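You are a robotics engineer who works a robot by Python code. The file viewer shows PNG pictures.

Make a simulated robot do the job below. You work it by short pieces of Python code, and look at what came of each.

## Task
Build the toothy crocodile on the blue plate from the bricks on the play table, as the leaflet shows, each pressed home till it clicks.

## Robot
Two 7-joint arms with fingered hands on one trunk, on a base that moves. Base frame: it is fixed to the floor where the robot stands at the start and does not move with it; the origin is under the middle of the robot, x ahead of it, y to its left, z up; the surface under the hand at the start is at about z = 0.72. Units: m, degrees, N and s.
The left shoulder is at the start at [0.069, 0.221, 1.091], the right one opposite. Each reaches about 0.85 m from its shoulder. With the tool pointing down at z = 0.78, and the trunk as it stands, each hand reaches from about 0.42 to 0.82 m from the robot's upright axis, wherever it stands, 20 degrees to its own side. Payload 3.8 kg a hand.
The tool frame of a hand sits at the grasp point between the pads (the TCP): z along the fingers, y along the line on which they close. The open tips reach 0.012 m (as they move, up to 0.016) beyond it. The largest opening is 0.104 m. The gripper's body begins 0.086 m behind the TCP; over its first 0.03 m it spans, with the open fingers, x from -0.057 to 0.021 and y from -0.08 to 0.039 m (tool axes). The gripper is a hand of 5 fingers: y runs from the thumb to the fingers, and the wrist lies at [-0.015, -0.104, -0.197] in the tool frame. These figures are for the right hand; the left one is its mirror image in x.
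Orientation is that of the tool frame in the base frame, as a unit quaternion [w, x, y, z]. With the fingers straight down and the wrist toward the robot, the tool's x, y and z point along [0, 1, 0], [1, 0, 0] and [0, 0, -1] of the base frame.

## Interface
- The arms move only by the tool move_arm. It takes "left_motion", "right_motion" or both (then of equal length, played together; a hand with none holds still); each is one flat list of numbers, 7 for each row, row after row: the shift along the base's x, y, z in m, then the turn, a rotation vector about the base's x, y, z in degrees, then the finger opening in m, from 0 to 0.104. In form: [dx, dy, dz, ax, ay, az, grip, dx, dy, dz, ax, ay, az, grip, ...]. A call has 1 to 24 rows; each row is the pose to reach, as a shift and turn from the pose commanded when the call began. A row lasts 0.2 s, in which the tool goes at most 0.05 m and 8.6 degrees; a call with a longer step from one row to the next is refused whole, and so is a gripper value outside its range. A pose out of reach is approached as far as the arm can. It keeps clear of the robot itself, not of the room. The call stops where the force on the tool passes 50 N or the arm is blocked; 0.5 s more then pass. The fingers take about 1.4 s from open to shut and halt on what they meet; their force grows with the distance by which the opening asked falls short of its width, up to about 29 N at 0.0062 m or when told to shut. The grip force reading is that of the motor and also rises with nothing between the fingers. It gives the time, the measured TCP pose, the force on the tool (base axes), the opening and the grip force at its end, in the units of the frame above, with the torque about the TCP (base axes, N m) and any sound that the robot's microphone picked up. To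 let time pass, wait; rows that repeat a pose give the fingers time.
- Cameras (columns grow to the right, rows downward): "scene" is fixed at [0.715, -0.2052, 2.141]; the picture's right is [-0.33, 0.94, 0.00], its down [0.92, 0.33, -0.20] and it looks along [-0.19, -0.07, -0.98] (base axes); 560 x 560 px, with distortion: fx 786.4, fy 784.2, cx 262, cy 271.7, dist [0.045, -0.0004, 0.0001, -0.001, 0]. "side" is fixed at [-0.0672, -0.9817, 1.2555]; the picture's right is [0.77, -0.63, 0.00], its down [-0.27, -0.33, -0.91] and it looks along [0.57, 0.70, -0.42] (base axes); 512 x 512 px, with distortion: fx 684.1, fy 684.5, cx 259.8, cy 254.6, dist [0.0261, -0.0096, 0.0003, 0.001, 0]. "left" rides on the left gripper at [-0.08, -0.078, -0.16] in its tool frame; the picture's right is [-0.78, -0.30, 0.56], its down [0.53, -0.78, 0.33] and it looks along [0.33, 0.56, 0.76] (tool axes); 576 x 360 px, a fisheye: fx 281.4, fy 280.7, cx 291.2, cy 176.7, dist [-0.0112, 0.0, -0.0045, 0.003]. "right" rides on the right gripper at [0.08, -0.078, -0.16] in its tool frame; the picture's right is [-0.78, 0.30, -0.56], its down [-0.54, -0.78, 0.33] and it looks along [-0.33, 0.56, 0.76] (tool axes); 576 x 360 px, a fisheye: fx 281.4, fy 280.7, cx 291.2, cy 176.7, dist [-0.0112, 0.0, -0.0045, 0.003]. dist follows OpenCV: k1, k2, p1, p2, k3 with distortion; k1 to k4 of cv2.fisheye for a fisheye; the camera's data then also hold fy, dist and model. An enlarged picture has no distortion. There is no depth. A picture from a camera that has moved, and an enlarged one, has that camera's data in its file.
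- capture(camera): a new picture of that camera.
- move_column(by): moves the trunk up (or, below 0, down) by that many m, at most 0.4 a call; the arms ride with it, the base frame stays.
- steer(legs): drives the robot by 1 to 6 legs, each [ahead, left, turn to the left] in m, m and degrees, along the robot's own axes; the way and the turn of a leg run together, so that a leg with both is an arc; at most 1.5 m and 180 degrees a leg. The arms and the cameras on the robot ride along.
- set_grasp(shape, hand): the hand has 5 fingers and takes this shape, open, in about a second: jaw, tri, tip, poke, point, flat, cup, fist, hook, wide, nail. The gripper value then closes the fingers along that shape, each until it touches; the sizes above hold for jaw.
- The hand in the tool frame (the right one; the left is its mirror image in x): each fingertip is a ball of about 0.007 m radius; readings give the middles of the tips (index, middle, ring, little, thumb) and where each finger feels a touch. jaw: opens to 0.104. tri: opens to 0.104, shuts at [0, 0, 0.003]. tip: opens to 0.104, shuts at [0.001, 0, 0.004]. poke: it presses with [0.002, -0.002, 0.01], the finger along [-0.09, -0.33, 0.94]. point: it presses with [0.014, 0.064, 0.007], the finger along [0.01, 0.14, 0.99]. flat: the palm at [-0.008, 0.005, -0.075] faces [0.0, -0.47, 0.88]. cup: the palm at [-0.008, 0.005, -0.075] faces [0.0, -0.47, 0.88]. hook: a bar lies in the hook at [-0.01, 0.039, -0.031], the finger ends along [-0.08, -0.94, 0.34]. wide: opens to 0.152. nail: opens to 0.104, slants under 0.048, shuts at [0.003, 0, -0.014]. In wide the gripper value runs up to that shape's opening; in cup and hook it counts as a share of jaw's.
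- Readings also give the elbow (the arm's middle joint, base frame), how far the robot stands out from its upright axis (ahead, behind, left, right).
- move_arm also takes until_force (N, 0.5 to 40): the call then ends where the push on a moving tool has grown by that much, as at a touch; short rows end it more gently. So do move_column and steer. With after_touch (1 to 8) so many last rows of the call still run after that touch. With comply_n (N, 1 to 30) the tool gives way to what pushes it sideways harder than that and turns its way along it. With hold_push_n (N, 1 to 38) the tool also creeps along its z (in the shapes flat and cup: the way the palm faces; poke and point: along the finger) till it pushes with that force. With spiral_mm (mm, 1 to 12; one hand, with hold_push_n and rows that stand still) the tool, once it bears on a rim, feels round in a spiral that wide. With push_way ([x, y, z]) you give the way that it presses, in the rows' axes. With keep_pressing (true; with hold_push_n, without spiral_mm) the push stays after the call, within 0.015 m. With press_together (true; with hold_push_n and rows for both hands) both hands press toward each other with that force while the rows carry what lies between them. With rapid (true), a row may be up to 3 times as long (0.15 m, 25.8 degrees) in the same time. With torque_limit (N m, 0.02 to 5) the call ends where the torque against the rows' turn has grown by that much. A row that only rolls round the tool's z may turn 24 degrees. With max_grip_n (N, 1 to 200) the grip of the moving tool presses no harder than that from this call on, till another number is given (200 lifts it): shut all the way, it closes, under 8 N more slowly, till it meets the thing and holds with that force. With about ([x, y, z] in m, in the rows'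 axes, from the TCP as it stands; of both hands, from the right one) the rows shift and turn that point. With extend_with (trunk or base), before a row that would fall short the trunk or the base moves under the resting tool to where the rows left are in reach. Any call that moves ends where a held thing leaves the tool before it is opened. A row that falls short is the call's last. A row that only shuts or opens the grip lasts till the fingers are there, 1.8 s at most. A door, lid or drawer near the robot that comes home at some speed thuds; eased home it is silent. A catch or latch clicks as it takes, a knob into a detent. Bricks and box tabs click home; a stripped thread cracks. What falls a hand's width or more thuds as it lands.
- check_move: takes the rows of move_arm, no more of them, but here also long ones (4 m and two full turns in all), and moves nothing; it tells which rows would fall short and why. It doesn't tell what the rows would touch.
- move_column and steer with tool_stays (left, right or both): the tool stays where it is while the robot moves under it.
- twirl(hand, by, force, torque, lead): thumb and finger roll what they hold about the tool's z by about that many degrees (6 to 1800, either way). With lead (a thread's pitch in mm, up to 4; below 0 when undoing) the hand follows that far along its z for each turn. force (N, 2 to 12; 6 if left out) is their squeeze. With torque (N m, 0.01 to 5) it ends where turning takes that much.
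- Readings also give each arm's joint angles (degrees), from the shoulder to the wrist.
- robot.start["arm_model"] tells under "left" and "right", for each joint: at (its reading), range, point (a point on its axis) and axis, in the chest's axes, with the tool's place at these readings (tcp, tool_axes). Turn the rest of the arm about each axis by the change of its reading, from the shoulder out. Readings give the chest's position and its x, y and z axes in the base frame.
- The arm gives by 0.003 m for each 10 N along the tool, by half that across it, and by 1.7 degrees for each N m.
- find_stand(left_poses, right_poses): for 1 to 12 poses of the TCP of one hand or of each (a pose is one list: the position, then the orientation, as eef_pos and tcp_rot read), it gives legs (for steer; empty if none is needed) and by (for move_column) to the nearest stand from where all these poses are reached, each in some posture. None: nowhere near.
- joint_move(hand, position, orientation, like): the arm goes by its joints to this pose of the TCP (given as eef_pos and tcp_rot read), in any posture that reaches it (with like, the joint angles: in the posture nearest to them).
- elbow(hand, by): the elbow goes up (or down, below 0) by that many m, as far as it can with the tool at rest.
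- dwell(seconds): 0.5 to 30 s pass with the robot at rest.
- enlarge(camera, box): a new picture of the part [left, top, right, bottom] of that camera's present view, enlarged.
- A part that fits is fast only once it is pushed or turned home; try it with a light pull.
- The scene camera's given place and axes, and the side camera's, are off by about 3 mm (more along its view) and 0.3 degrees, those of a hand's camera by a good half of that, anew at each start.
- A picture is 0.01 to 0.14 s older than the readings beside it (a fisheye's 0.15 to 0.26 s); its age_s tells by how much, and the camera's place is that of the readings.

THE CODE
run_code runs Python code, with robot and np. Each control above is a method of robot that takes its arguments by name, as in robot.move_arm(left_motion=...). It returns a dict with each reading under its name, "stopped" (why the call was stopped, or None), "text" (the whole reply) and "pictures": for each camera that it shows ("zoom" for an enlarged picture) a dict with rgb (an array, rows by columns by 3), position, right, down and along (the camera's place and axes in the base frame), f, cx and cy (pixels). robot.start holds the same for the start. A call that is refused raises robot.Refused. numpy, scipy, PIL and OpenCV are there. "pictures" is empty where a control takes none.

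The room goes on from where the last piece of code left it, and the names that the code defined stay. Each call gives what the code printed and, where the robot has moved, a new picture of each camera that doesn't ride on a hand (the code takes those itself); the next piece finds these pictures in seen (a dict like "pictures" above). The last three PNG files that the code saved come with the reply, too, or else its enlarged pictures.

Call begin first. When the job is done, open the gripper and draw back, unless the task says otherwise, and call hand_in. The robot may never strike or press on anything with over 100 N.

Request:
begin()

```text
The code runs in /workdir/runs/start0.
clock: 0.0
left_eef_pos: [0.5465, 0.0666, 1.0404]
left_tcp_rot: [0.0, 0.707, 0.707, 0.0]
left_contact_force: [0.8, -0.8, 0.3]
left_moment: [0.02, 0.02, -0.01]
left_opening: 0.1036
left_grasp_force: 0.1
left_shape: jaw
left_fingertips: [[-0.0053, 0.0578, 0.0027], [0.0115, 0.0595, 0.0042], [0.0282, 0.0605, 0.0003], [0.0437, 0.0568, -0.019], [0.0004, -0.0586, 0.0021]]
left_joint angles: [81.2, 19.6, -40.7, 105.4, 38.5, -115.1, 48.8]
left_elbow: [0.3403, 0.3002, 1.0138]
right_eef_pos: [0.3848, -0.3144, 0.9966]
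right_tcp_rot: [0.0, 0.707, 0.708, 0.0]
right_contact_force: [0.4, 0.1, 0.3]
right_moment: [0.02, -0.04, -0.01]
right_opening: 0.1037
right_grasp_force: 0.0
right_shape: jaw
right_fingertips: [[0.0053, 0.058, 0.0031], [-0.0113, 0.0593, 0.0033], [-0.0284, 0.059, -0.0002], [-0.0429, 0.0574, -0.0195], [0.0003, -0.0591, 0.0016]]
right_joint angles: [1.8, 69.0, 41.3, 142.2, 75.3, -96.5, 36.6]
right_elbow: [0.0768, -0.5023, 1.0007]
trunk travel left (down, up): [-0.175, 0.281]
robot x, y, heading: [0.0037, -0.0, 0.2]
stands out: [0.622, 0.316, 0.372, 0.577]
chest position: [0.0302, 0.0001, 1.0998]
chest axes: [[0.9785, 0.0, -0.2062], [0.0, 1.0, 0.0001], [0.2062, -0.0001, 0.9785]]
at 0 s; pictures: scene, side
```

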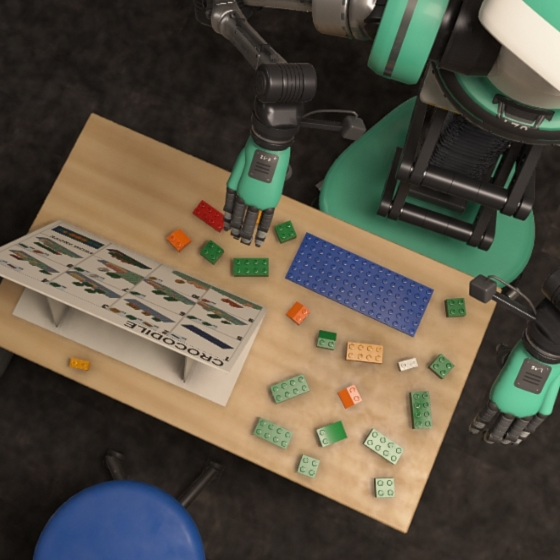

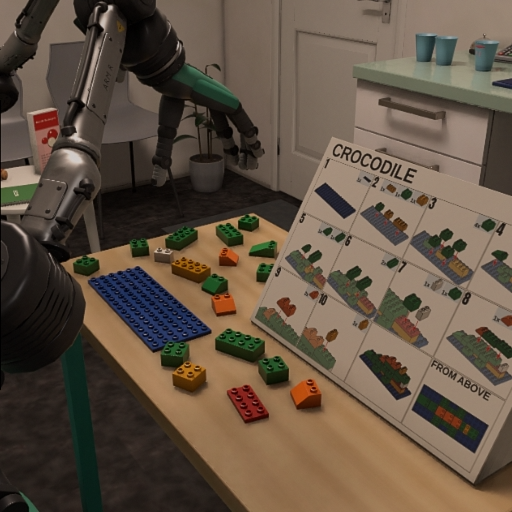

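```python
import cv2, os
from PIL import Image
print(robot.start.keys())
print(os.getcwd())
def save(name, rgb):
    Image.fromarray(np.asarray(rgb).astype(np.uint8)).save(name)
r = robot.enlarge(camera='side', box=[250,130,512,392])
print(r['text'])
z = r['pictures']['zoom']
print({k:v for k,v in z.items() if k!='rgb'}, z['rgb'].shape)
save('z1.png', z['rgb'])
for c in ['left','right']:
    r = robot.capture(camera=c)
    p = r['pictures'][c]
    print({k:v for k,v in p.items() if k!='rgb'})
    save(c+'.png', p['rgb'])
```

```text
dict_keys(['stopped', 'text', 'clock', 'left_eef_pos', 'left_tcp_rot', 'left_contact_force', 'left_moment', 'left_opening', 'left_grasp_force', 'left_shape', 'left_fingertips', 'left_joint angles', 'left_elbow', 'right_eef_pos', 'right_tcp_rot', 'right_contact_force', 'right_moment', 'right_opening', 'right_grasp_force', 'right_shape', 'right_fingertips', 'right_joint angles', 'right_elbow', 'trunk travel left (down, up)', 'robot x, y, heading', 'stands out', 'chest position', 'chest axes', 'pictures', 'arm_model'])
/workdir/runs/start0
1.96 times; it has an f, cx and cy of its own
{'position': array([-0.0672, -0.9817,  1.2555]), 'right': array([ 0.7739, -0.6333,  0.    ]), 'down': array([-0.2675, -0.3269, -0.9064]), 'along': array([ 0.574 ,  0.7015, -0.4224]), 'f': 1338.8, 'cx': 19.7, 'cy': 243.5, 'age_s': 0.047} (512, 512, 3)
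{'position': array([ 0.469 , -0.0137,  1.1985]), 'right': array([-0.2952, -0.7764, -0.5569]), 'down': array([-0.7778,  0.5338, -0.3319]), 'along': array([ 0.5549,  0.335 , -0.7614]), 'f': 281.4, 'cx': 291.2, 'cy': 176.7, 'fy': 280.7, 'dist': array([-0.0112,  0.    , -0.0045,  0.003 ]), 'model': 'fisheye', 'age_s': 0.245}
{'position': array([ 0.3094, -0.2337,  1.1562]), 'right': array([ 0.2953, -0.7764,  0.5568]), 'down': array([-0.7764, -0.5345, -0.3337]), 'along': array([ 0.5567, -0.3338, -0.7607]), 'f': 281.4, 'cx': 291.2, 'cy': 176.7, 'fy': 280.7, 'dist': array([-0.0112,  0.    , -0.0045,  0.003 ]), 'model': 'fisheye', 'age_s': 0.187}
at 0 s; pictures: z1.png, left.png, right.png
```

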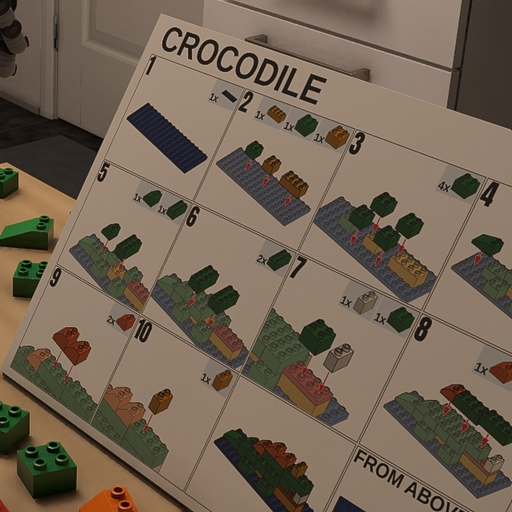

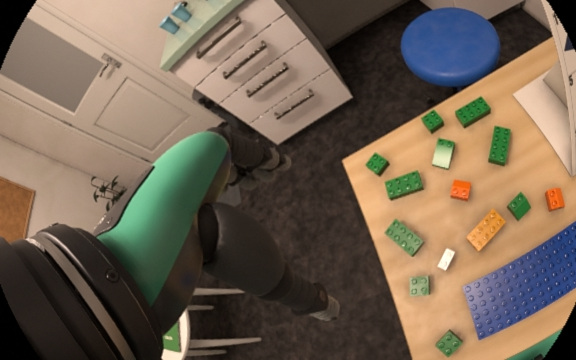

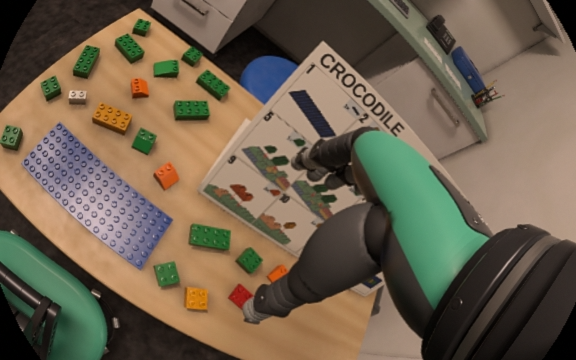

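```python
def zoom(cam, box, name=None):
    r = robot.enlarge(camera=cam, box=list(map(int,box)))
    z = r['pictures']['zoom']
    if name: save(name, z['rgb'])
    return z
z2=zoom('side',[352,170,437,255],'z1.png')
z3=zoom('side',[405,195,495,285],'z2.png')
z4=zoom('side',[427,215,512,300],'z3.png')
```

```text
at 0 s; pictures: z1.png, z2.png, z3.png
```

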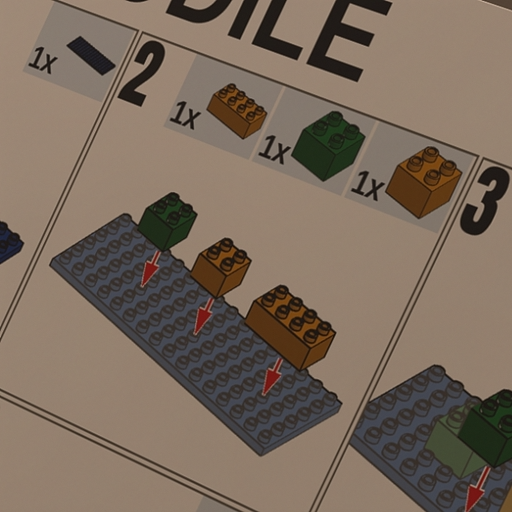

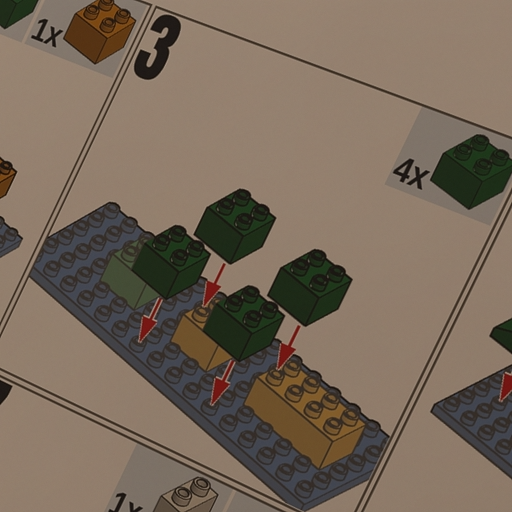

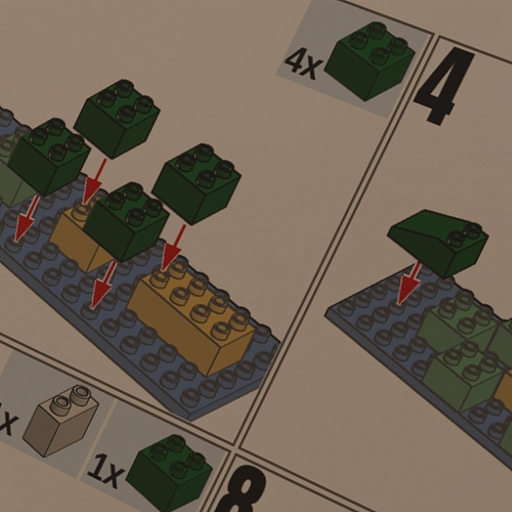

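```python
z5=zoom('side',[272,210,357,295],'z1.png')
z6=zoom('side',[320,235,405,320],'z2.png')
z7=zoom('side',[372,260,462,350],'z3.png')
```

```text
at 0 s; pictures: z1.png, z2.png, z3.png
```

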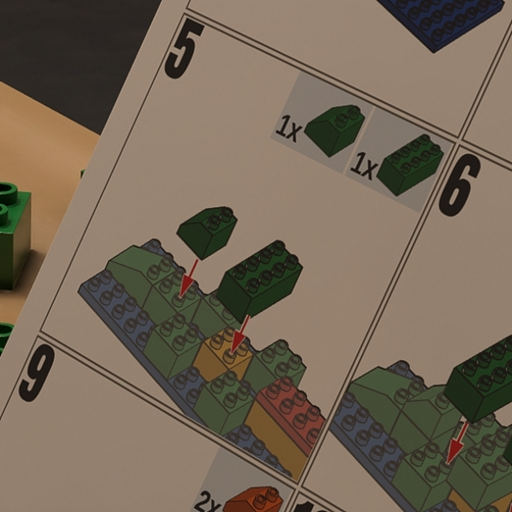

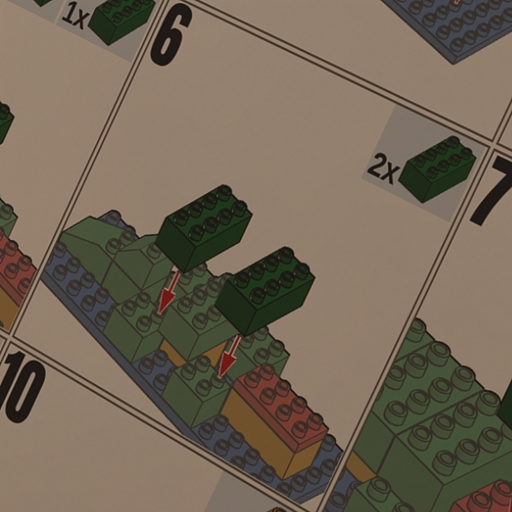

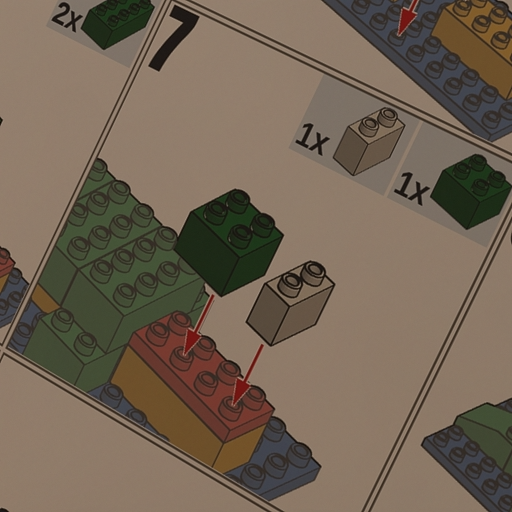

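```python
z8=zoom('side',[427,295,512,390],'z1.png')
z9=zoom('side',[250,262,335,347],'z2.png')
z10=zoom('side',[290,290,375,375],'z3.png')
```

```text
at 0 s; pictures: z1.png, z2.png, z3.png
```

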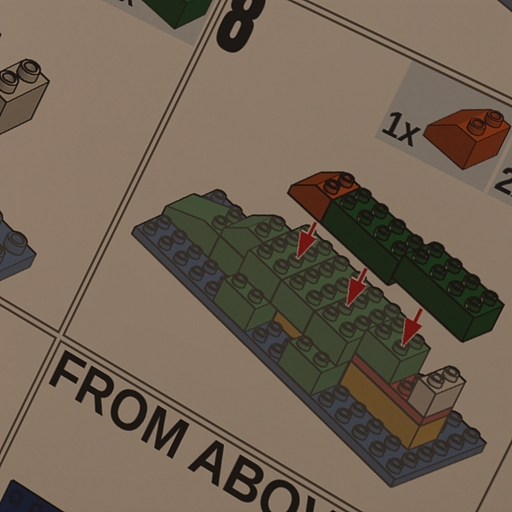

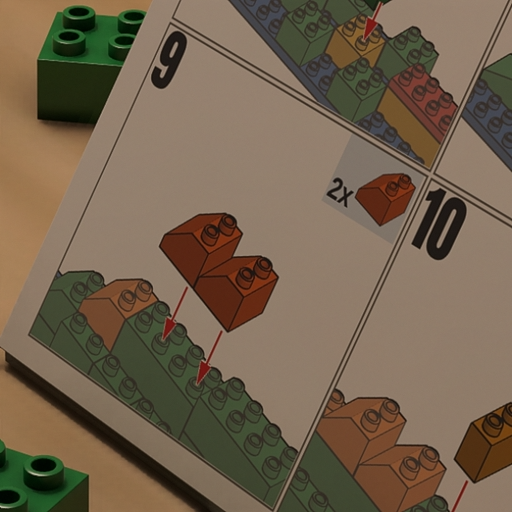

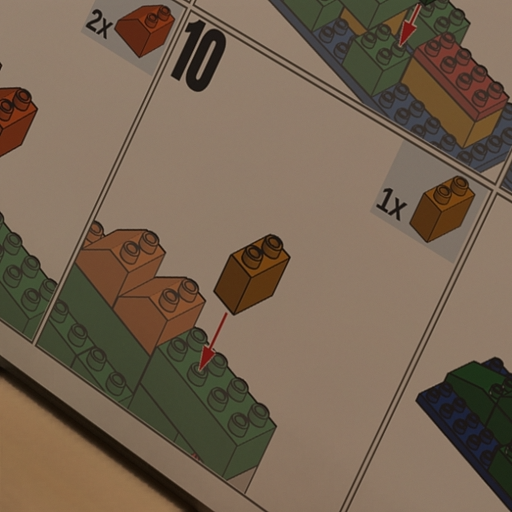

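```python
z11=zoom('side',[345,325,430,410],'z1.png')
z12=zoom('side',[405,362,505,462],'z2.png')
zs=zoom('scene',[0,200,130,330],'z3.png')
```

```text
at 0 s; pictures: z1.png, z2.png, z3.png
```

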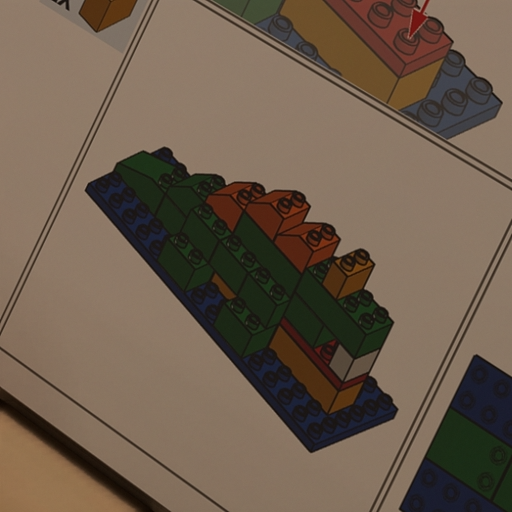

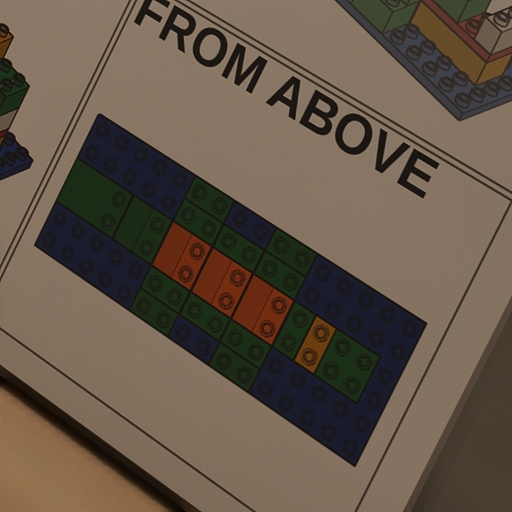

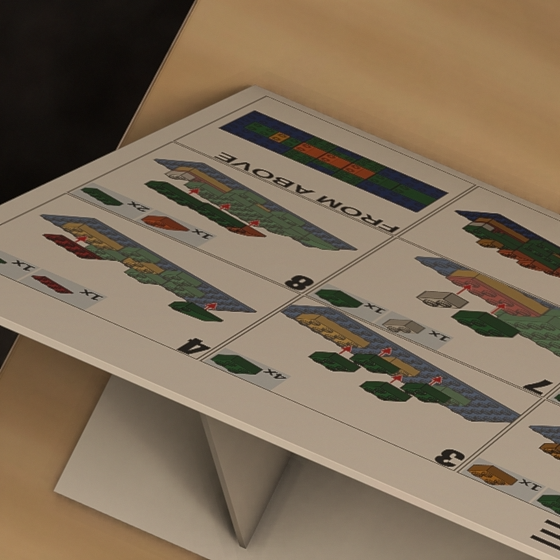

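```python
za=zoom('scene',[150,180,330,360],'z1.png')
zb=zoom('scene',[275,200,475,400],'z2.png')
zc=zoom('scene',[245,320,445,520],'z3.png')
print({k:v for k,v in robot.start['pictures']['scene'].items() if k!='rgb'})
print({k:v for k,v in za.items() if k!='rgb'})
print(robot.start['arm_model'])
```

```text
{'position': array([ 0.715 , -0.2052,  2.141 ]), 'right': array([-0.3333,  0.9428,  0.    ]), 'down': array([ 0.9234,  0.3264, -0.2019]), 'along': array([-0.1904, -0.0673, -0.9794]), 'f': 786.4, 'cx': 262.0, 'cy': 271.7, 'fy': 784.2, 'dist': array([ 0.045 , -0.0004,  0.0001, -0.001 ,  0.    ]), 'model': 'radial', 'age_s': 0.018}
{'position': array([ 0.715 , -0.2052,  2.141 ]), 'right': array([-0.3333,  0.9428,  0.    ]), 'down': array([ 0.9234,  0.3264, -0.2019]), 'along': array([-0.1904, -0.0673, -0.9794]), 'f': 2441.4, 'cx': 348.0, 'cy': 285.3, 'age_s': 0.018}
{'left': {'at': [81.23, 19.61, -40.71, 105.39, 38.48, -115.11, 48.81], 'range': [[-66.0, 170.0], [-23.0, 147.0], [-147.0, 147.0], [2.0, 144.0], [-164.0, 164.0], [-115.0, 115.0], [-172.0, 172.0]], 'point': [[0.0397, 0.1522, 0.0002], [0.0397, 0.2212, 0.0002], [0.1212, 0.2506, -0.0124], [0.3214, 0.301, -0.0205], [0.3582, 0.2342, 0.0575], [0.3744, 0.0822, 0.2199], [0.4158, 0.0823, 0.1837]], 'axis': [[0.0, -1.0, 0.0001], [0.1522, 0.0001, 0.9884], [-0.931, -0.3356, 0.1434], [0.1521, -0.7141, -0.6833], [-0.0726, 0.6814, -0.7283], [-0.4943, -0.6588, -0.5672], [-0.7536, -0.0005, 0.6574]], 'slides': [False, False, False, False, False, False, False], 'tcp': [0.5172, 0.0674, 0.0484], 'tool_axes': [[-0.0006, 1.0, 0.0002], [0.9785, 0.0005, 0.2062], [0.2062, 0.0003, -0.9785]]}, 'right': {'at': [1.8, 69.04, 41.34, 142.22, 75.33, -96.47, 36.64], 'range': [[-66.0, 170.0], [-23.0, 147.0], [-147.0, 147.0], [2.0, 144.0], [-164.0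, 164.0], [-115.0, 115.0], [-172.0, 172.0]], 'point': [[0.0397, -0.152, 0.0002], [0.0397, -0.221, 0.0002], [0.0407, -0.3028, -0.0311], [0.0646, -0.5007, -0.0852], [0.1279, -0.4609, -0.0059], [0.2258, -0.3286, 0.1446], [0.2673, -0.3285, 0.1084]], 'axis': [[0.0, -1.0, 0.0001], [-0.9995, 0.0, -0.0317], [0.0113, -0.9338, -0.3575], [-0.6824, -0.2686, 0.6798], [0.4388, 0.5933, 0.6748], [0.3928, -0.8021, 0.4498], [0.7536, 0.0004, -0.6573]], 'slides': [False, False, False, False, False, False, False], 'tcp': [0.3687, -0.3135, -0.0269], 'tool_axes': [[-0.0006, 1.0, -0.0001], [0.9785, 0.0006, 0.2063], [0.2063, 0.0001, -0.9785]]}}
at 0 s; pictures: z1.png, z2.png, z3.png
```

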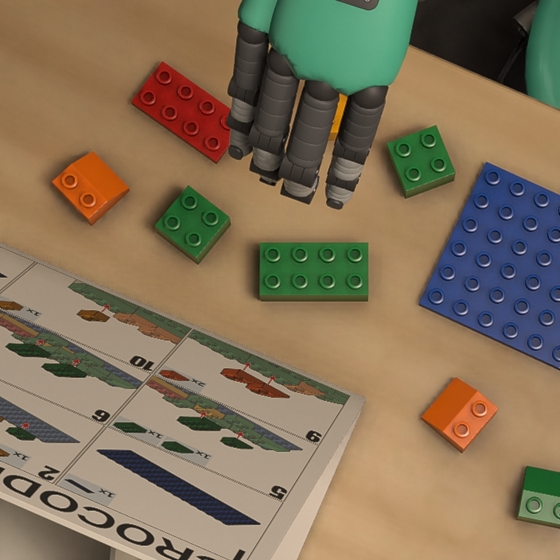

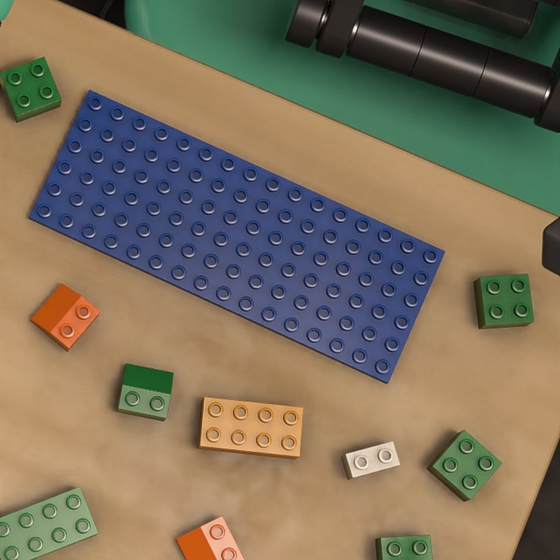

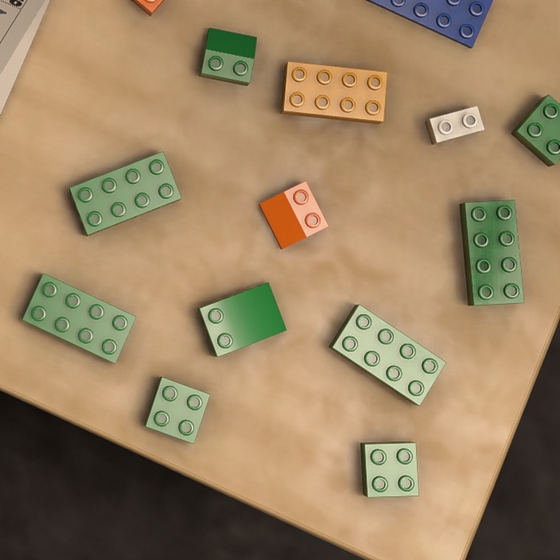

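```python
from scipy.spatial.transform import Rotation as Rot
from scipy.optimize import least_squares
import time
def camR(p): return np.array([p['right'],p['down'],p['along']],float)
def proj(p, X):
    X=np.asarray(X,float); sh=X.shape[:-1]
    Xc=(X.reshape(-1,3)-np.asarray(p['position']))@camR(p).T
    fx=p['f']; fy=p.get('fy',fx)
    m=p.get('model')
    if m=='fisheye':
        r=np.hypot(Xc[:,0],Xc[:,1]); th=np.arctan2(r,Xc[:,2]); k=p['dist']
        thd=th*(1+k[0]*th**2+k[1]*th**4+k[2]*th**6+k[3]*th**8)
        s=thd/np.maximum(r,1e-12); x=Xc[:,0]*s; y=Xc[:,1]*s
    else:
        x=Xc[:,0]/Xc[:,2]; y=Xc[:,1]/Xc[:,2]
        if m=='radial':
            k1,k2,p1,p2,k3=p['dist']; r2=x*x+y*y; d=1+k1*r2+k2*r2**2+k3*r2**3
            x,y=x*d+2*p1*x*y+p2*(r2+2*x*x), y*d+p1*(r2+2*y*y)+2*p2*x*y
    return np.stack([fx*x+p['cx'],fy*y+p['cy']],-1).reshape(sh+(2,))
def ray(p, uv):
    uv=np.asarray(uv,float).reshape(-1,2)
    fx=p['f']; fy=p.get('fy',fx); m=p.get('model')
    x=(uv[:,0]-p['cx'])/fx; y=(uv[:,1]-p['cy'])/fy
    if m=='fisheye':
        k=p['dist']; thd=np.hypot(x,y); th=thd.copy()
        for _ in range(20): th=thd/(1+k[0]*th**2+k[1]*th**4+k[2]*th**6+k[3]*th**8)
        s=np.sin(th)/np.maximum(thd,1e-12); d=np.stack([x*s,y*s,np.cos(th)],-1)
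    else:
        if m=='radial':
            K=np.array([[fx,0,p['cx']],[0,fy,p['cy']],[0,0,1]])
            u=cv2.undistortPoints(uv.reshape(-1,1,2),K,np.asarray(p['dist'])).reshape(-1,2); x,y=u[:,0],u[:,1]
        d=np.stack([x,y,np.ones_like(x)],-1)
    d=d@camR(p); return d/np.linalg.norm(d,axis=1,keepdims=True)
def onz(p, uv, z):
    d=ray(p,uv); o=np.asarray(p['position']); t=(z-o[2])/d[:,2]
    return o+d*t[:,None]
def ortho(p, c, half, z, res=0.0005, yaw=0):
    # top view: picture up = +x (turned by yaw), picture left = +y
    hx,hy=(half,half) if np.isscalar(half) else half
    nx=int(2*hx/res); ny=int(2*hy/res)
    a=hx-(np.arange(nx)+.5)*res; b=hy-(np.arange(ny)+.5)*res
    A,B=np.meshgrid(a,b,indexing='ij'); cs,sn=np.cos(np.radians(yaw)),np.sin(np.radians(yaw))
    X=np.stack([c[0]+cs*A-sn*B,c[1]+sn*A+cs*B,np.full_like(A,z)],-1)
    uv=proj(p,X).astype(np.float32)
    return cv2.remap(np.asarray(p['rgb']),uv[...,0],uv[...,1],cv2.INTER_CUBIC)
sc=robot.start['pictures']['scene']; sd=robot.start['pictures']['side']
print(onz(zb,[[90,90],[445,251],[388,382],[29,216]],0.726))
print(onz(sc,[[93,114],[497,290],[407,532],[79,364]],0.72))
im=ortho(sc,(0.55,-0.18),(0.3,0.48),0.735,res=0.001)
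save('z1.png',im)
# rectify the leaflet
zl=zoom('side',[250,130,512,512],'z2.png')
```

```text
[[ 0.34134506 -0.24911783  0.726     ]
 [ 0.36682198  0.00496865  0.726     ]
 [ 0.46151968 -0.00467082  0.726     ]
 [ 0.43549703 -0.25935709  0.726     ]]
[[ 0.25490871 -0.7111719   0.72      ]
 [ 0.32769407  0.11413017  0.72      ]
 [ 0.78714007  0.08456409  0.72      ]
 [ 0.70814673 -0.55593361  0.72      ]]
at 0 s; pictures: z1.png, z2.png
```

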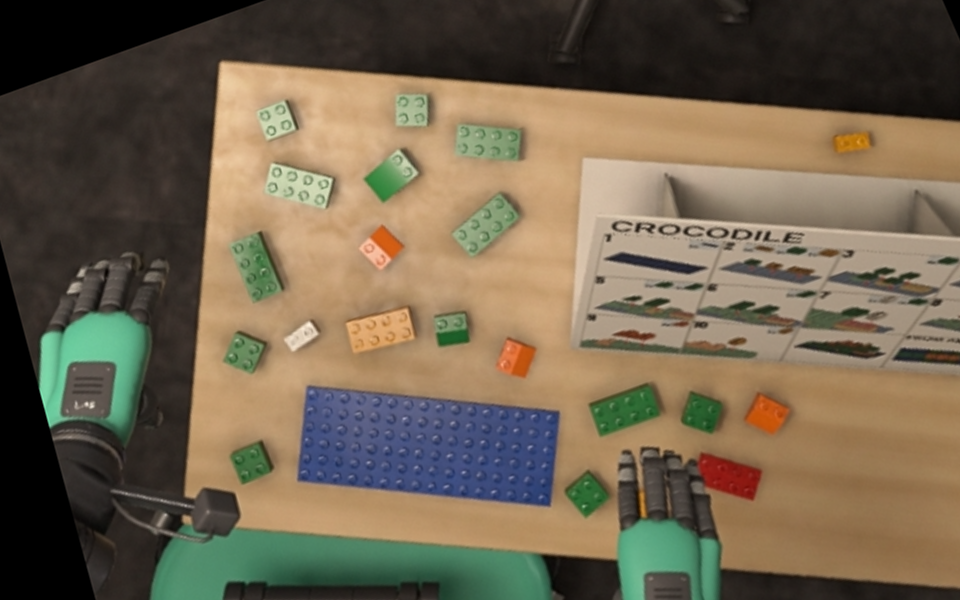

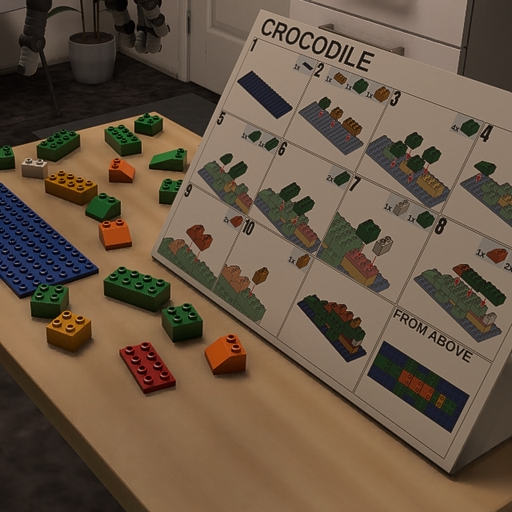

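```python
def tri(obs):
    A=np.zeros((3,3)); b=np.zeros(3)
    for p,uv in obs:
        d=ray(p,uv)[0]; M=np.eye(3)-np.outer(d,d); A+=M; b+=M@np.asarray(p['position'])
    X=np.linalg.solve(A,b)
    return X,[np.round(proj(p,X)-np.array(uv),1) for p,uv in obs]
TL,e=tri([(zl,(262,9)),(sc,(225,373))]); print(TL,e)
BL,e=tri([(zl,(153,258)),(za,(364,397))]); print(BL,e)
BR,e=tri([(zl,(451,474)),(zs,(252,86))]); print(BR,e)
ex=(BR-BL); W=np.linalg.norm(ex); ex/=W; ey=(BL-TL); ey-=ex*(ey@ex); H=np.linalg.norm(ey); ey/=H
print(W,H,ex,ey)
def leaf(cam,u0,v0,u1,v1,name,res=None,gain=1.7):
    pc=robot.start['pictures'][cam] if isinstance(cam,str) else None
    cs=np.array([TL+ex*u+ey*v for u in (u0,u1) for v in (v0,v1)])
    n=900; res=(u1-u0)/n; m=int((v1-v0)/res)
    U,V=np.meshgrid(u0+np.arange(n)*res,v0+np.arange(m)*res)
    X=TL+U[...,None]*ex+V[...,None]*ey
    uv0=proj(pc,X); out=np.zeros((m,n,3),np.float32)
    S=pc['rgb'].shape[0]; w=int(S/6)+1
    lo=np.clip(uv0.reshape(-1,2).min(0),0,S); hi=np.clip(uv0.reshape(-1,2).max(0),0,S)
    for x0 in np.arange(lo[0]-2,hi[0],w-6):
        for y0 in np.arange(lo[1]-2,hi[1],w-6):
            a=int(np.clip(x0,0,S-w)); b=int(np.clip(y0,0,S-w))
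            z=zoom(cam,[a,b,a+w,b+w]); uv=proj(z,X).astype(np.float32)
            ok=(uv[...,0]>1)&(uv[...,0]<S-2)&(uv[...,1]>1)&(uv[...,1]<S-2)
            out[ok]=cv2.remap(z['rgb'],uv[...,0],uv[...,1],cv2.INTER_CUBIC)[ok]
    out=np.clip(out*gain,0,255); save(name,out); return out
o=leaf('side',0,0,W,H,'z1.png')
```

```text
[ 0.64890395 -0.28286374  0.98487086] [array([2.8, 0.1]), array([ 2. , -0.9])]
[ 0.49845376 -0.27150756  0.71820497] [array([0.2, 0. ]), array([ 0.4, -0.3])]
[ 0.47079039 -0.69140077  0.72029706] [array([2.3, 0.1]), array([ 4.2, -1.1])]
0.42080868028572094 0.30637764227748676 [-0.0657386  -0.99782449  0.0049716 ] [-0.49165491  0.02805477 -0.87033808]
at 0 s; pictures: z1.png
```

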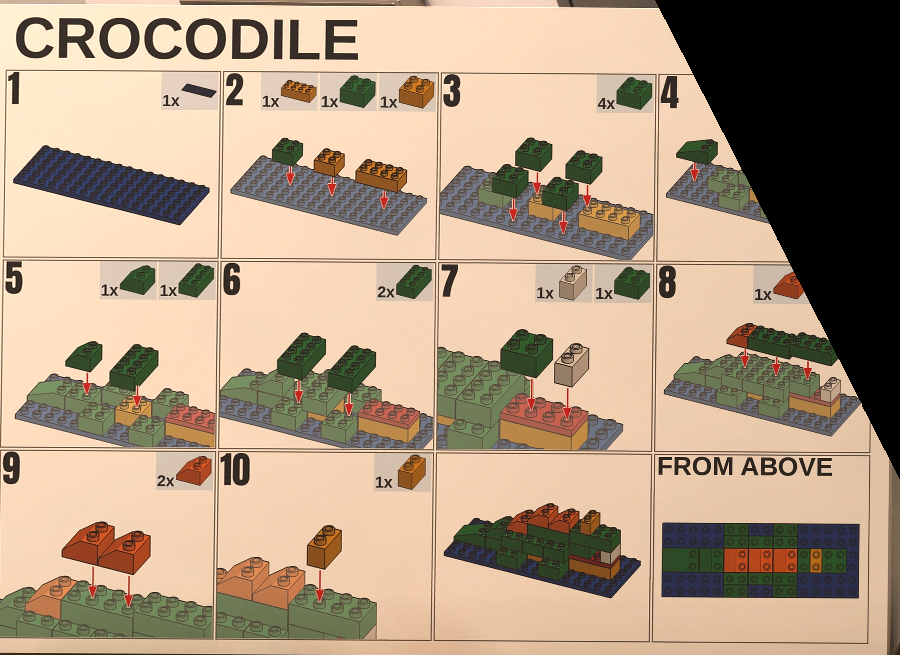

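```python
k=W/900
o=leaf('side',655*k,500*k,870*k,620*k,'z1.png',gain=2.3)
o=leaf('side',435*k,480*k,650*k,620*k,'z2.png',gain=2.6)
o=leaf('scene',650*k,50*k,890*k,450*k,'z3.png',gain=1.5)
```

```text
at 0 s; pictures: z1.png, z2.png, z3.png
```

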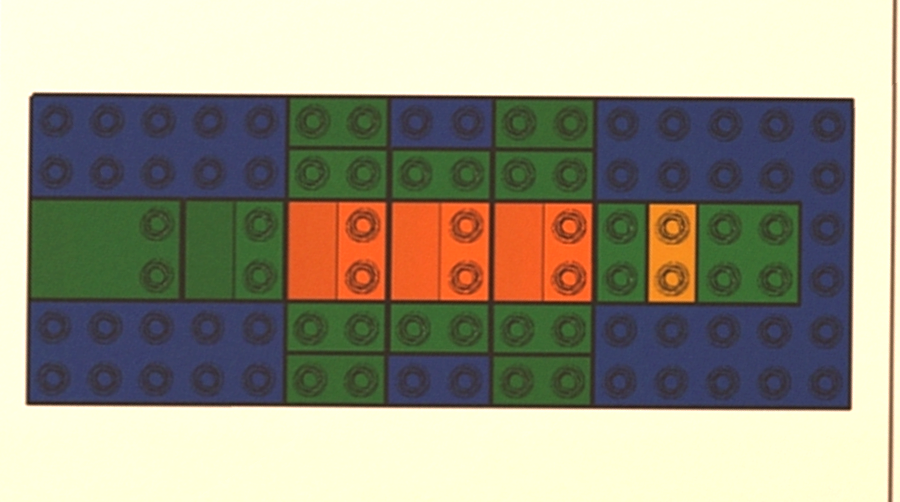

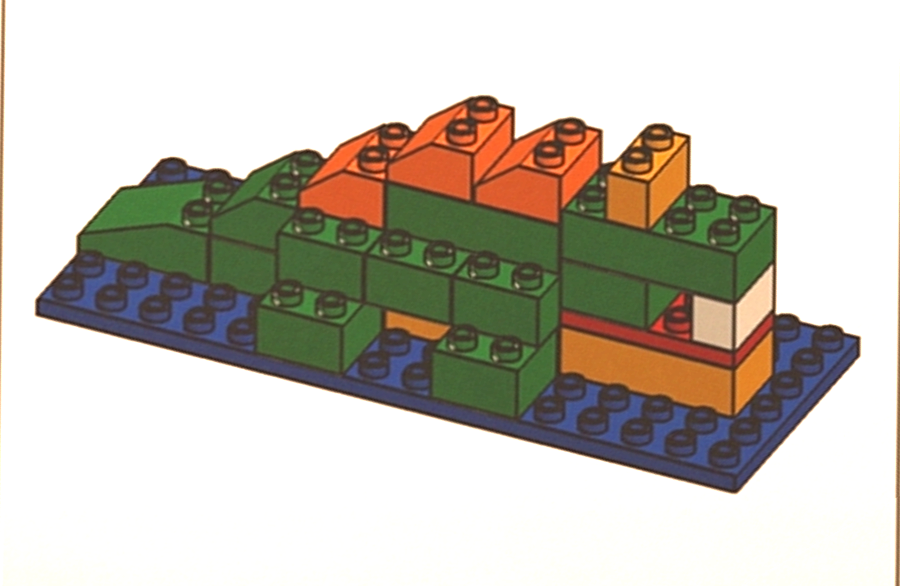

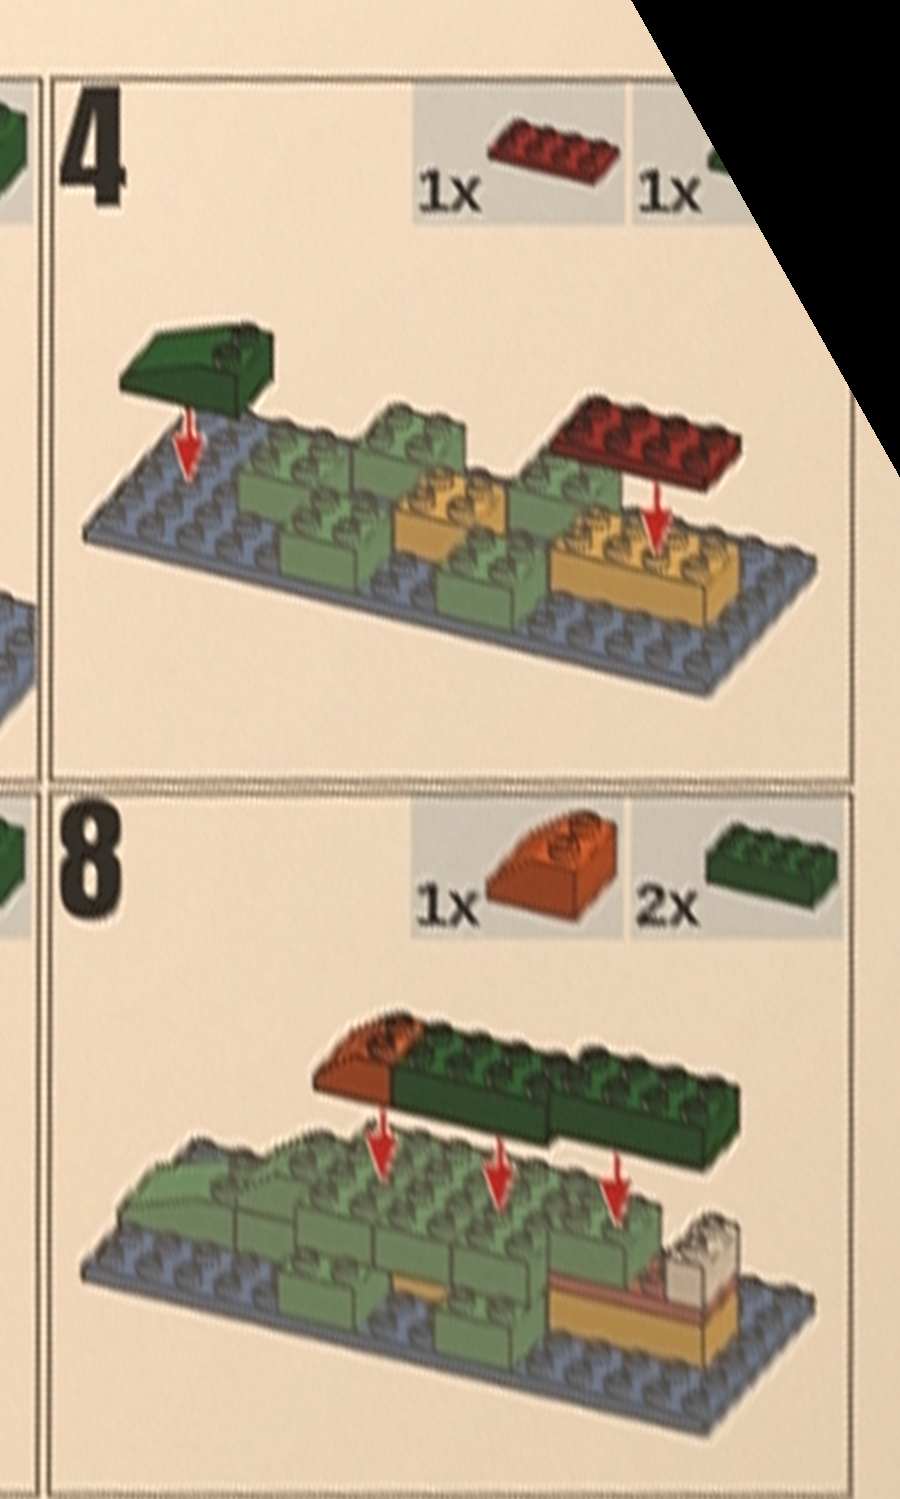

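```python
R0=np.array([[0,1,0],[1,0,0],[0,0,-1]],float)
def Rz(d): return Rot.from_euler('z',d,degrees=True).as_matrix()
def q2R(q): return Rot.from_quat([q[1],q[2],q[3],q[0]]).as_matrix()
def R2q(R): 
    q=Rot.from_matrix(R).as_quat(); return [float(q[3]),float(q[0]),float(q[1]),float(q[2])]
def pose(p,yaw): return [float(v) for v in p]+R2q(Rz(yaw)@R0)
print(robot.find_stand(right_poses=[pose((0.41,-0.02,0.74),-6),pose((0.39,-0.23,0.74),-6)])['text'])
print(robot.find_stand(right_poses=[pose((0.41,-0.02,0.74),-6),pose((0.39,-0.23,0.74),-6),pose((0.74,-0.11,0.73),0),pose((0.73,0.02,0.73),20),pose((0.44,-0.47,0.73),-30),pose((0.39,0.05,0.73),20)])['text'])
print(robot.find_stand(left_poses=[pose((0.41,-0.02,0.74),-6),pose((0.39,-0.23,0.74),-6)],right_poses=[pose((0.41,-0.02,0.74),-6),pose((0.39,-0.23,0.74),-6)])['text'])
r=robot.check_move(right_motion=[0.02,0.2,-0.25,0,0,0,0.06]); print(r['text'])
print(r.keys())
```

```text
legs: []
by: 0.0
legs: [[0.0, 0.075, 0.0], [0.0, 0.0, 15.0]]
by: 0.0
legs: []
by: 0.0
right hand would fall short: row 1 (row 1: joint 4 at its end (1 is at the shoulder); short by 0.298 m and 0.0 degrees; another posture of the arm reaches the last pose; with extend_with the robot looks for a place from which the rows are in reach)
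right fingertips at the last pose, as now bent (base frame): [[0.463, -0.108, 0.744], [0.464, -0.125, 0.743], [0.464, -0.142, 0.747], [0.462, -0.157, 0.766], [0.346, -0.114, 0.745]]
dict_keys(['stopped', 'text', 'right hand would fall short', 'right fingertips at the last pose, as now bent (base frame)', 'pictures'])
at 0 s; pictures: scene, side
```

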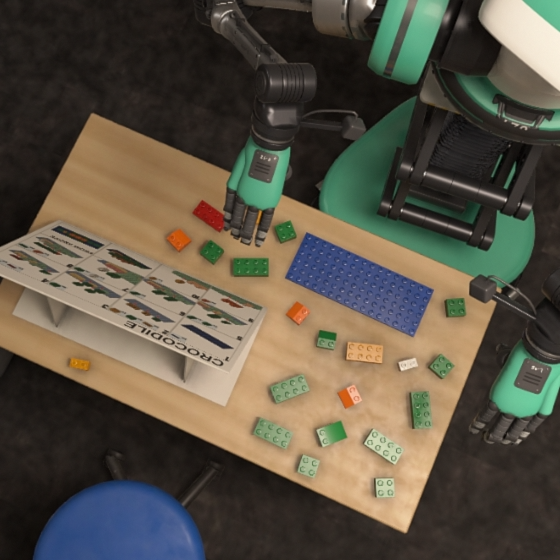

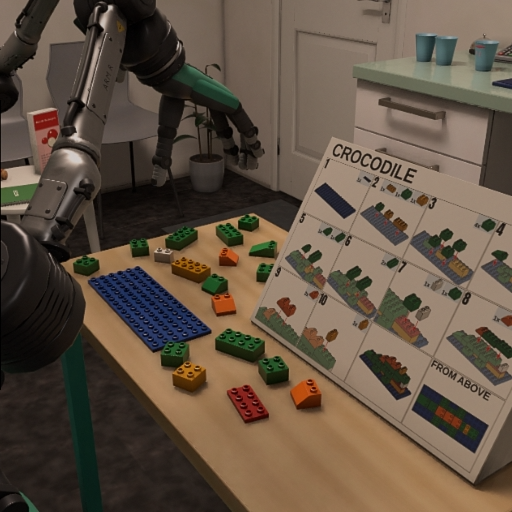

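```python
AM=robot.start['arm_model']
S={'r':robot.start}
def rotv(a,th):
    a=np.asarray(a,float); a=a/np.linalg.norm(a); K=np.array([[0,-a[2],a[1]],[a[2],0,-a[0]],[-a[1],a[0],0]])
    return np.eye(3)+np.sin(th)*K+(1-np.cos(th))*K@K
def fk(hand,q,chest=None):
    m=AM[hand]; R=np.eye(3); t=np.zeros(3); pts=[]; axs=[]
    for i in range(7):
        p=np.array(m['point'][i]); a=np.array(m['axis'][i])
        pts.append(R@p+t); axs.append(R@a)
        Ri=rotv(a,np.radians(q[i]-m['at'][i]))
        t=t+R@(p-Ri@p); R=R@Ri
    P=R@np.array(m['tcp'])+t; Rt=R@np.array(m['tool_axes']).T
    pts=np.array(pts); axs=np.array(axs)
    if chest is not None:
        cp,cR=chest; P=cR@P+cp; Rt=cR@Rt; pts=pts@cR.T+cp; axs=axs@cR.T
    return P,Rt,pts,axs
def chest_of(r): return np.array(r['chest position']),np.array(r['chest axes']).T
def ik(hand,P,R,chest,q0,it=80):
    rg=np.array(AM[hand]['range']); q=np.array(q0,float); mid=rg.mean(1); hw=(rg[:,1]-rg[:,0])/2
    for k in range(it):
        p,Rt,pts,axs=fk(hand,q,chest)
        e=np.r_[P-p,0.3*Rot.from_matrix(R@Rt.T).as_rotvec()]
        J=np.vstack([np.cross(axs,p-pts).T,0.3*axs.T])
        Ji=J.T@np.linalg.inv(J@J.T+1e-4*np.eye(6))
        g=-((q-mid)/hw)**5*0.15*(k<it-15)
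        dq=Ji@e+(np.eye(7)-Ji@J)@g
        dq=np.degrees(dq); dq*=min(1,15/np.abs(dq).max())
        q=np.clip(q+dq,rg[:,0],rg[:,1])
    p,Rt,pts,axs=fk(hand,q,chest)
    err=np.linalg.norm(P-p)+0.3*np.linalg.norm(Rot.from_matrix(R@Rt.T).as_rotvec())
    return q,err,np.minimum(q-rg[:,0],rg[:,1]-q).min(),pts
ch=chest_of(robot.start)
for h in ['left','right']:
    print(fk(h,robot.start[h+'_joint angles'],ch)[:3])
q0=robot.start['right_joint angles']
for dx in [0,-0.06,-0.12,-0.18]:
  for dy in [0,-0.12]:
    c=(ch[0]+[dx,dy,0],ch[1])
    out=[]
    for P in [(0.41,-0.02,0.74),(0.39,-0.23,0.74),(0.39,-0.23,0.86),(0.74,-0.11,0.73),(0.44,-0.47,0.73)]:
        s=''
        for yaw in [-90,-60,-30,0,30,60,90,120]:
            q,err,mg,_=ik('right',np.array(P),Rz(yaw)@R0,c,q0,50)
            s+= ' --' if err>0.002 else '%3d'%mg
        out.append(s)
    print(dx,dy,' |'.join(out))
```

```text
(array([0.54615713, 0.06734528, 1.04034442]), array([[ 1.43671555e-04,  9.99980690e-01, -4.63158535e-04],
       [ 1.00000018e+00, -2.10093065e-04,  1.06820579e-04],
       [ 1.28314513e-04, -4.63329214e-04, -9.99980627e-01]]), array([[0.06908769, 0.15229998, 1.09182478],
       [0.06908769, 0.22129998, 1.09183168],
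       [0.14622686, 0.25068685, 1.06265802],
       [0.34043474, 0.3010566 , 1.01335479],
       [0.39253534, 0.23425167, 1.08207952],
       [0.44189229, 0.0822575 , 1.23764803],
       [0.47491742, 0.08232554, 1.19367432]]))
(array([ 0.38540551, -0.31355854,  0.99712657]), array([[-5.21659591e-04,  1.00000108e+00, -7.57222203e-04],
       [ 1.00000006e+00,  4.93374198e-04,  1.45551964e-04],
       [ 7.40099149e-05, -7.57206338e-04, -1.00000103e+00]]), array([[ 0.06908769, -0.15190002,  1.09179436],
       [ 0.06908769, -0.22090002,  1.09178746],
       [ 0.06360213, -0.302675  ,  1.06088982],
       [ 0.0758196 , -0.5005257 ,  1.00285236],
       [ 0.1541647 , -0.46080502,  1.06737691],
       [ 0.28110854, -0.32865639,  1.19449381],
       [ 0.31421429, -0.32855792,  1.15048652]]))
0 0  -- -- -- -- 16 22 32 35 | -- --  4  3  8 18 29 27 |  4  3 -- --  0 11 22 21 | -- -- -- -- -- -- -- -- | 13 29 28 35 47 37 23 10
0 -0.12  -- -- -- -- -- -- -- 36 | -- -- --  6  7 14 25 32 | -- --  0 -- --  6 18 27 | -- -- -- -- -- -- -- -- |  0 17 16 19 29 41 32 19
-0.06 0  -- -- -- -- -- -- 44 32 |  0  5 15 14 19 30 39 24 |  2 10  7  6 12 23 32 18 | -- -- -- -- -- -- -- -- | 13 32 39 45 53 36 19  6
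-0.06 -0.12  -- -- -- -- -- -- -- -- | -- -- --  3 18 26 38 30 | -- --  0  9 11 19 15 24 | -- -- -- -- -- -- -- -- |  7 17 28 31 40 46 29 15
-0.12 0  -- -- -- -- -- -- -- -- | --  1  9 25 32 43 35 21 | --  6 16 18 25 25 28 15 | -- -- -- -- -- -- -- -- |  5 33 52 58 53 33 -- --
-0.12 -0.12  -- -- -- -- -- -- -- -- | -- -- --  1  6 40 40 27 | -- -- --  7 12 15  8  2 | -- -- -- -- -- -- -- -- |  1  7 40 43 53 43 26 11
-0.18 0  -- -- -- -- -- -- -- -- | -- --  4 10 45 48 32 17 | --  1 10 17 21 14  4 -- | -- -- -- -- -- -- -- -- | -- 35 53 61 47 -- -- --
-0.18 -0.12  -- -- -- -- -- -- -- -- | -- -- -- --  1 -- -- 23 | -- -- --  3  7  9  1 -- | -- -- -- -- -- -- -- -- | --  1  6 57 56 40 -- --
at 0 s; pictures: none, as the robot has not moved
```

```python
seeds=[q0,[30,30,0,90,60,-70,30],[50,20,-20,80,0,-90,0],[0,50,30,110,90,-60,60]]
def bestik(hand,P,R,c,seeds=seeds):
    b=None
    for s in seeds:
        q,err,mg,pts=ik(hand,np.array(P,float),R,c,s,45)
        if err<0.002 and (b is None or mg>b[1]): b=(q,mg,pts)
    return b
t=time.time()
yaws=[-90,-60,-30,0,30,60,90,120]
for z in [0.74,0.86]:
  print('z',z)
  for x in [0.40,0.48,0.56,0.64,0.72]:
    out=[]
    for y in [0.0,-0.12,-0.24,-0.36,-0.48]:
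        s=''
        for yaw in yaws:
            b=bestik('right',(x,y,z),Rz(yaw)@R0,ch,seeds[:2])
            s+=' --' if b is None else '%3d'%b[1]
        out.append(s)
    print(x,' |'.join(out))
print(time.time()-t)
print(bestik('right',(0.5,-0.24,0.74),R0,ch))
```

```text
z 0.74
0.4  --  2  9 19 16 21 31 35 | --  7 11  7  9 16 27 30 |  3  4  6  5 11 21 32 25 |  0 12  9 13 22 34 33 19 | 13 22 22 29 41 34 23 11
0.48  --  0  9 23 31 37 39 31 | --  3 12 22 24 33 41 27 |  2  5 21 20 26 37 36 21 | 11 18 24 27 36 45 28 14 | 13 32 35 42 50 35 18  5
0.56  --  3 15 31 42 42 38 25 | --  5 18 35 42 45 37 22 |  0  9 26 37 43 48 32 17 |  3 18 40 43 54 42 24  9 | 13 33 52 59 51 32 -- --
0.64  --  6 20 30 35 33 21 -- | 10 14 27 42 47 44 32 -- |  8 17 32 47 50 41 22 -- | 14 25 41 56 54 38 -- -- | 25 36 53 59 35 -- -- --
0.72  -- -- -- 19 21 -- -- -- | -- -- 26 35 36 -- -- -- | -- 28 39 45 43 -- -- -- | -- 33 48 47  9 -- -- -- | -- -- 27 -- -- -- -- --
z 0.86
0.4  -- --  0  0  9 14 24 27 | -- --  2 --  0  8 20 25 |  5  5 -- --  2 13 25 19 | 14  4  1  5 15 27 27 12 |  8 14 15 22 33 25 19  2
0.48  -- -- -- 10 24 31 33 24 | -- --  1 14 17 26 30 19 |  1  9 13 12 19 30 29 15 | 15 21 16 19 29 41 22  7 | 27 30 28 35 42 31 11 --
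0.56  -- --  1 18 33 38 32 19 | -- --  4 23 35 36 27 15 | --  3 14 30 37 34 22  9 |  7 16 25 37 47 33 17  2 | 15 25 36 52 44 25  6 --
0.64  --  4 14 28 38 37 28 -- | --  0 14 30 39 36 24 -- | --  4 20 34 39 32 18 -- |  0 12 28 40 38 27 -- -- | 11 23 37 43 36 -- -- --
0.72  -- -- 11 23 26 -- -- -- | -- 16 27 39 40 29 -- -- | -- 19 30 41 43  8 -- -- | -- 25 36 44 36 -- -- -- | -- 29 42 30 -- -- -- --
16.409996271133423
(array([ 25.82023072,  56.72385738, -31.66566868, 119.94985443,
        29.1297928 , -67.25260404,  46.31892604]), np.float64(24.050145571360986), array([[ 0.06908769, -0.15190002,  1.09179436],
       [ 0.06909056, -0.22090002,  1.09178747],
       [ 0.08067207, -0.29413276,  1.04515304],
       [ 0.13527284, -0.45652733,  0.92978701],
       [ 0.23019289, -0.40373679,  0.92071073],
       [ 0.39555646, -0.25502171,  0.93729775],
       [ 0.42868507, -0.25494639,  0.89330764]]))
at 0 s; pictures: none, as the robot has not moved
```

```python
def upd(r):
    S['r']=r; return r
def brief(r,h='right'):
    ks=['stopped',h+'_eef_pos',h+'_tcp_rot',h+'_contact_force',h+'_moment',h+'_opening',h+'_grasp_force']
    print({k.replace(h+'_',''):r.get(k) for k in ks})
r=upd(robot.steer(legs=[[-0.12,0.12,0]]))
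print(r['text'])
```

```text
clock: 2.2
left_eef_pos: [0.4291, 0.1858, 1.0391]
left_tcp_rot: [-0.001, 0.707, 0.707, 0.0]
left_contact_force: [-0.3, -0.7, -0.1]
left_moment: [0.0, 0.04, 0.01]
left_opening: 0.1036
left_grasp_force: 0.1
left_shape: jaw
left_fingertips: [[-0.0053, 0.0578, 0.0027], [0.0115, 0.0595, 0.0042], [0.0282, 0.0605, 0.0003], [0.0437, 0.0568, -0.019], [0.0004, -0.0586, 0.0021]]
left_joint angles: [81.2, 19.6, -40.7, 105.4, 38.5, -115.1, 48.8]
left_elbow: [0.2209, 0.4219, 1.0117]
right_eef_pos: [0.2687, -0.1945, 0.9962]
right_tcp_rot: [-0.001, 0.707, 0.708, 0.0]
right_contact_force: [0.4, -0.8, 0.3]
right_moment: [-0.02, 0.03, 0.0]
right_opening: 0.1037
right_grasp_force: 0.0
right_shape: jaw
right_fingertips: [[0.0053, 0.058, 0.0031], [-0.0113, 0.0593, 0.0033], [-0.0284, 0.059, -0.0002], [-0.0429, 0.0574, -0.0195], [0.0003, -0.0591, 0.0016]]
right_joint angles: [1.8, 69.0, 41.3, 142.2, 75.3, -96.4, 36.7]
right_elbow: [-0.0426, -0.381, 1.0046]
trunk travel left (down, up): [-0.175, 0.281]
robot x, y, heading: [-0.1194, 0.1216, -0.0]
stands out: [0.623, 0.39, 0.372, 0.577]
chest position: [-0.0869, 0.119, 1.0979]
chest axes: [[0.9784, 0.0001, -0.2067], [-0.0001, 1.0, 0.0004], [0.2067, -0.0004, 0.9784]]
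at 2 s; pictures: scene, side
```

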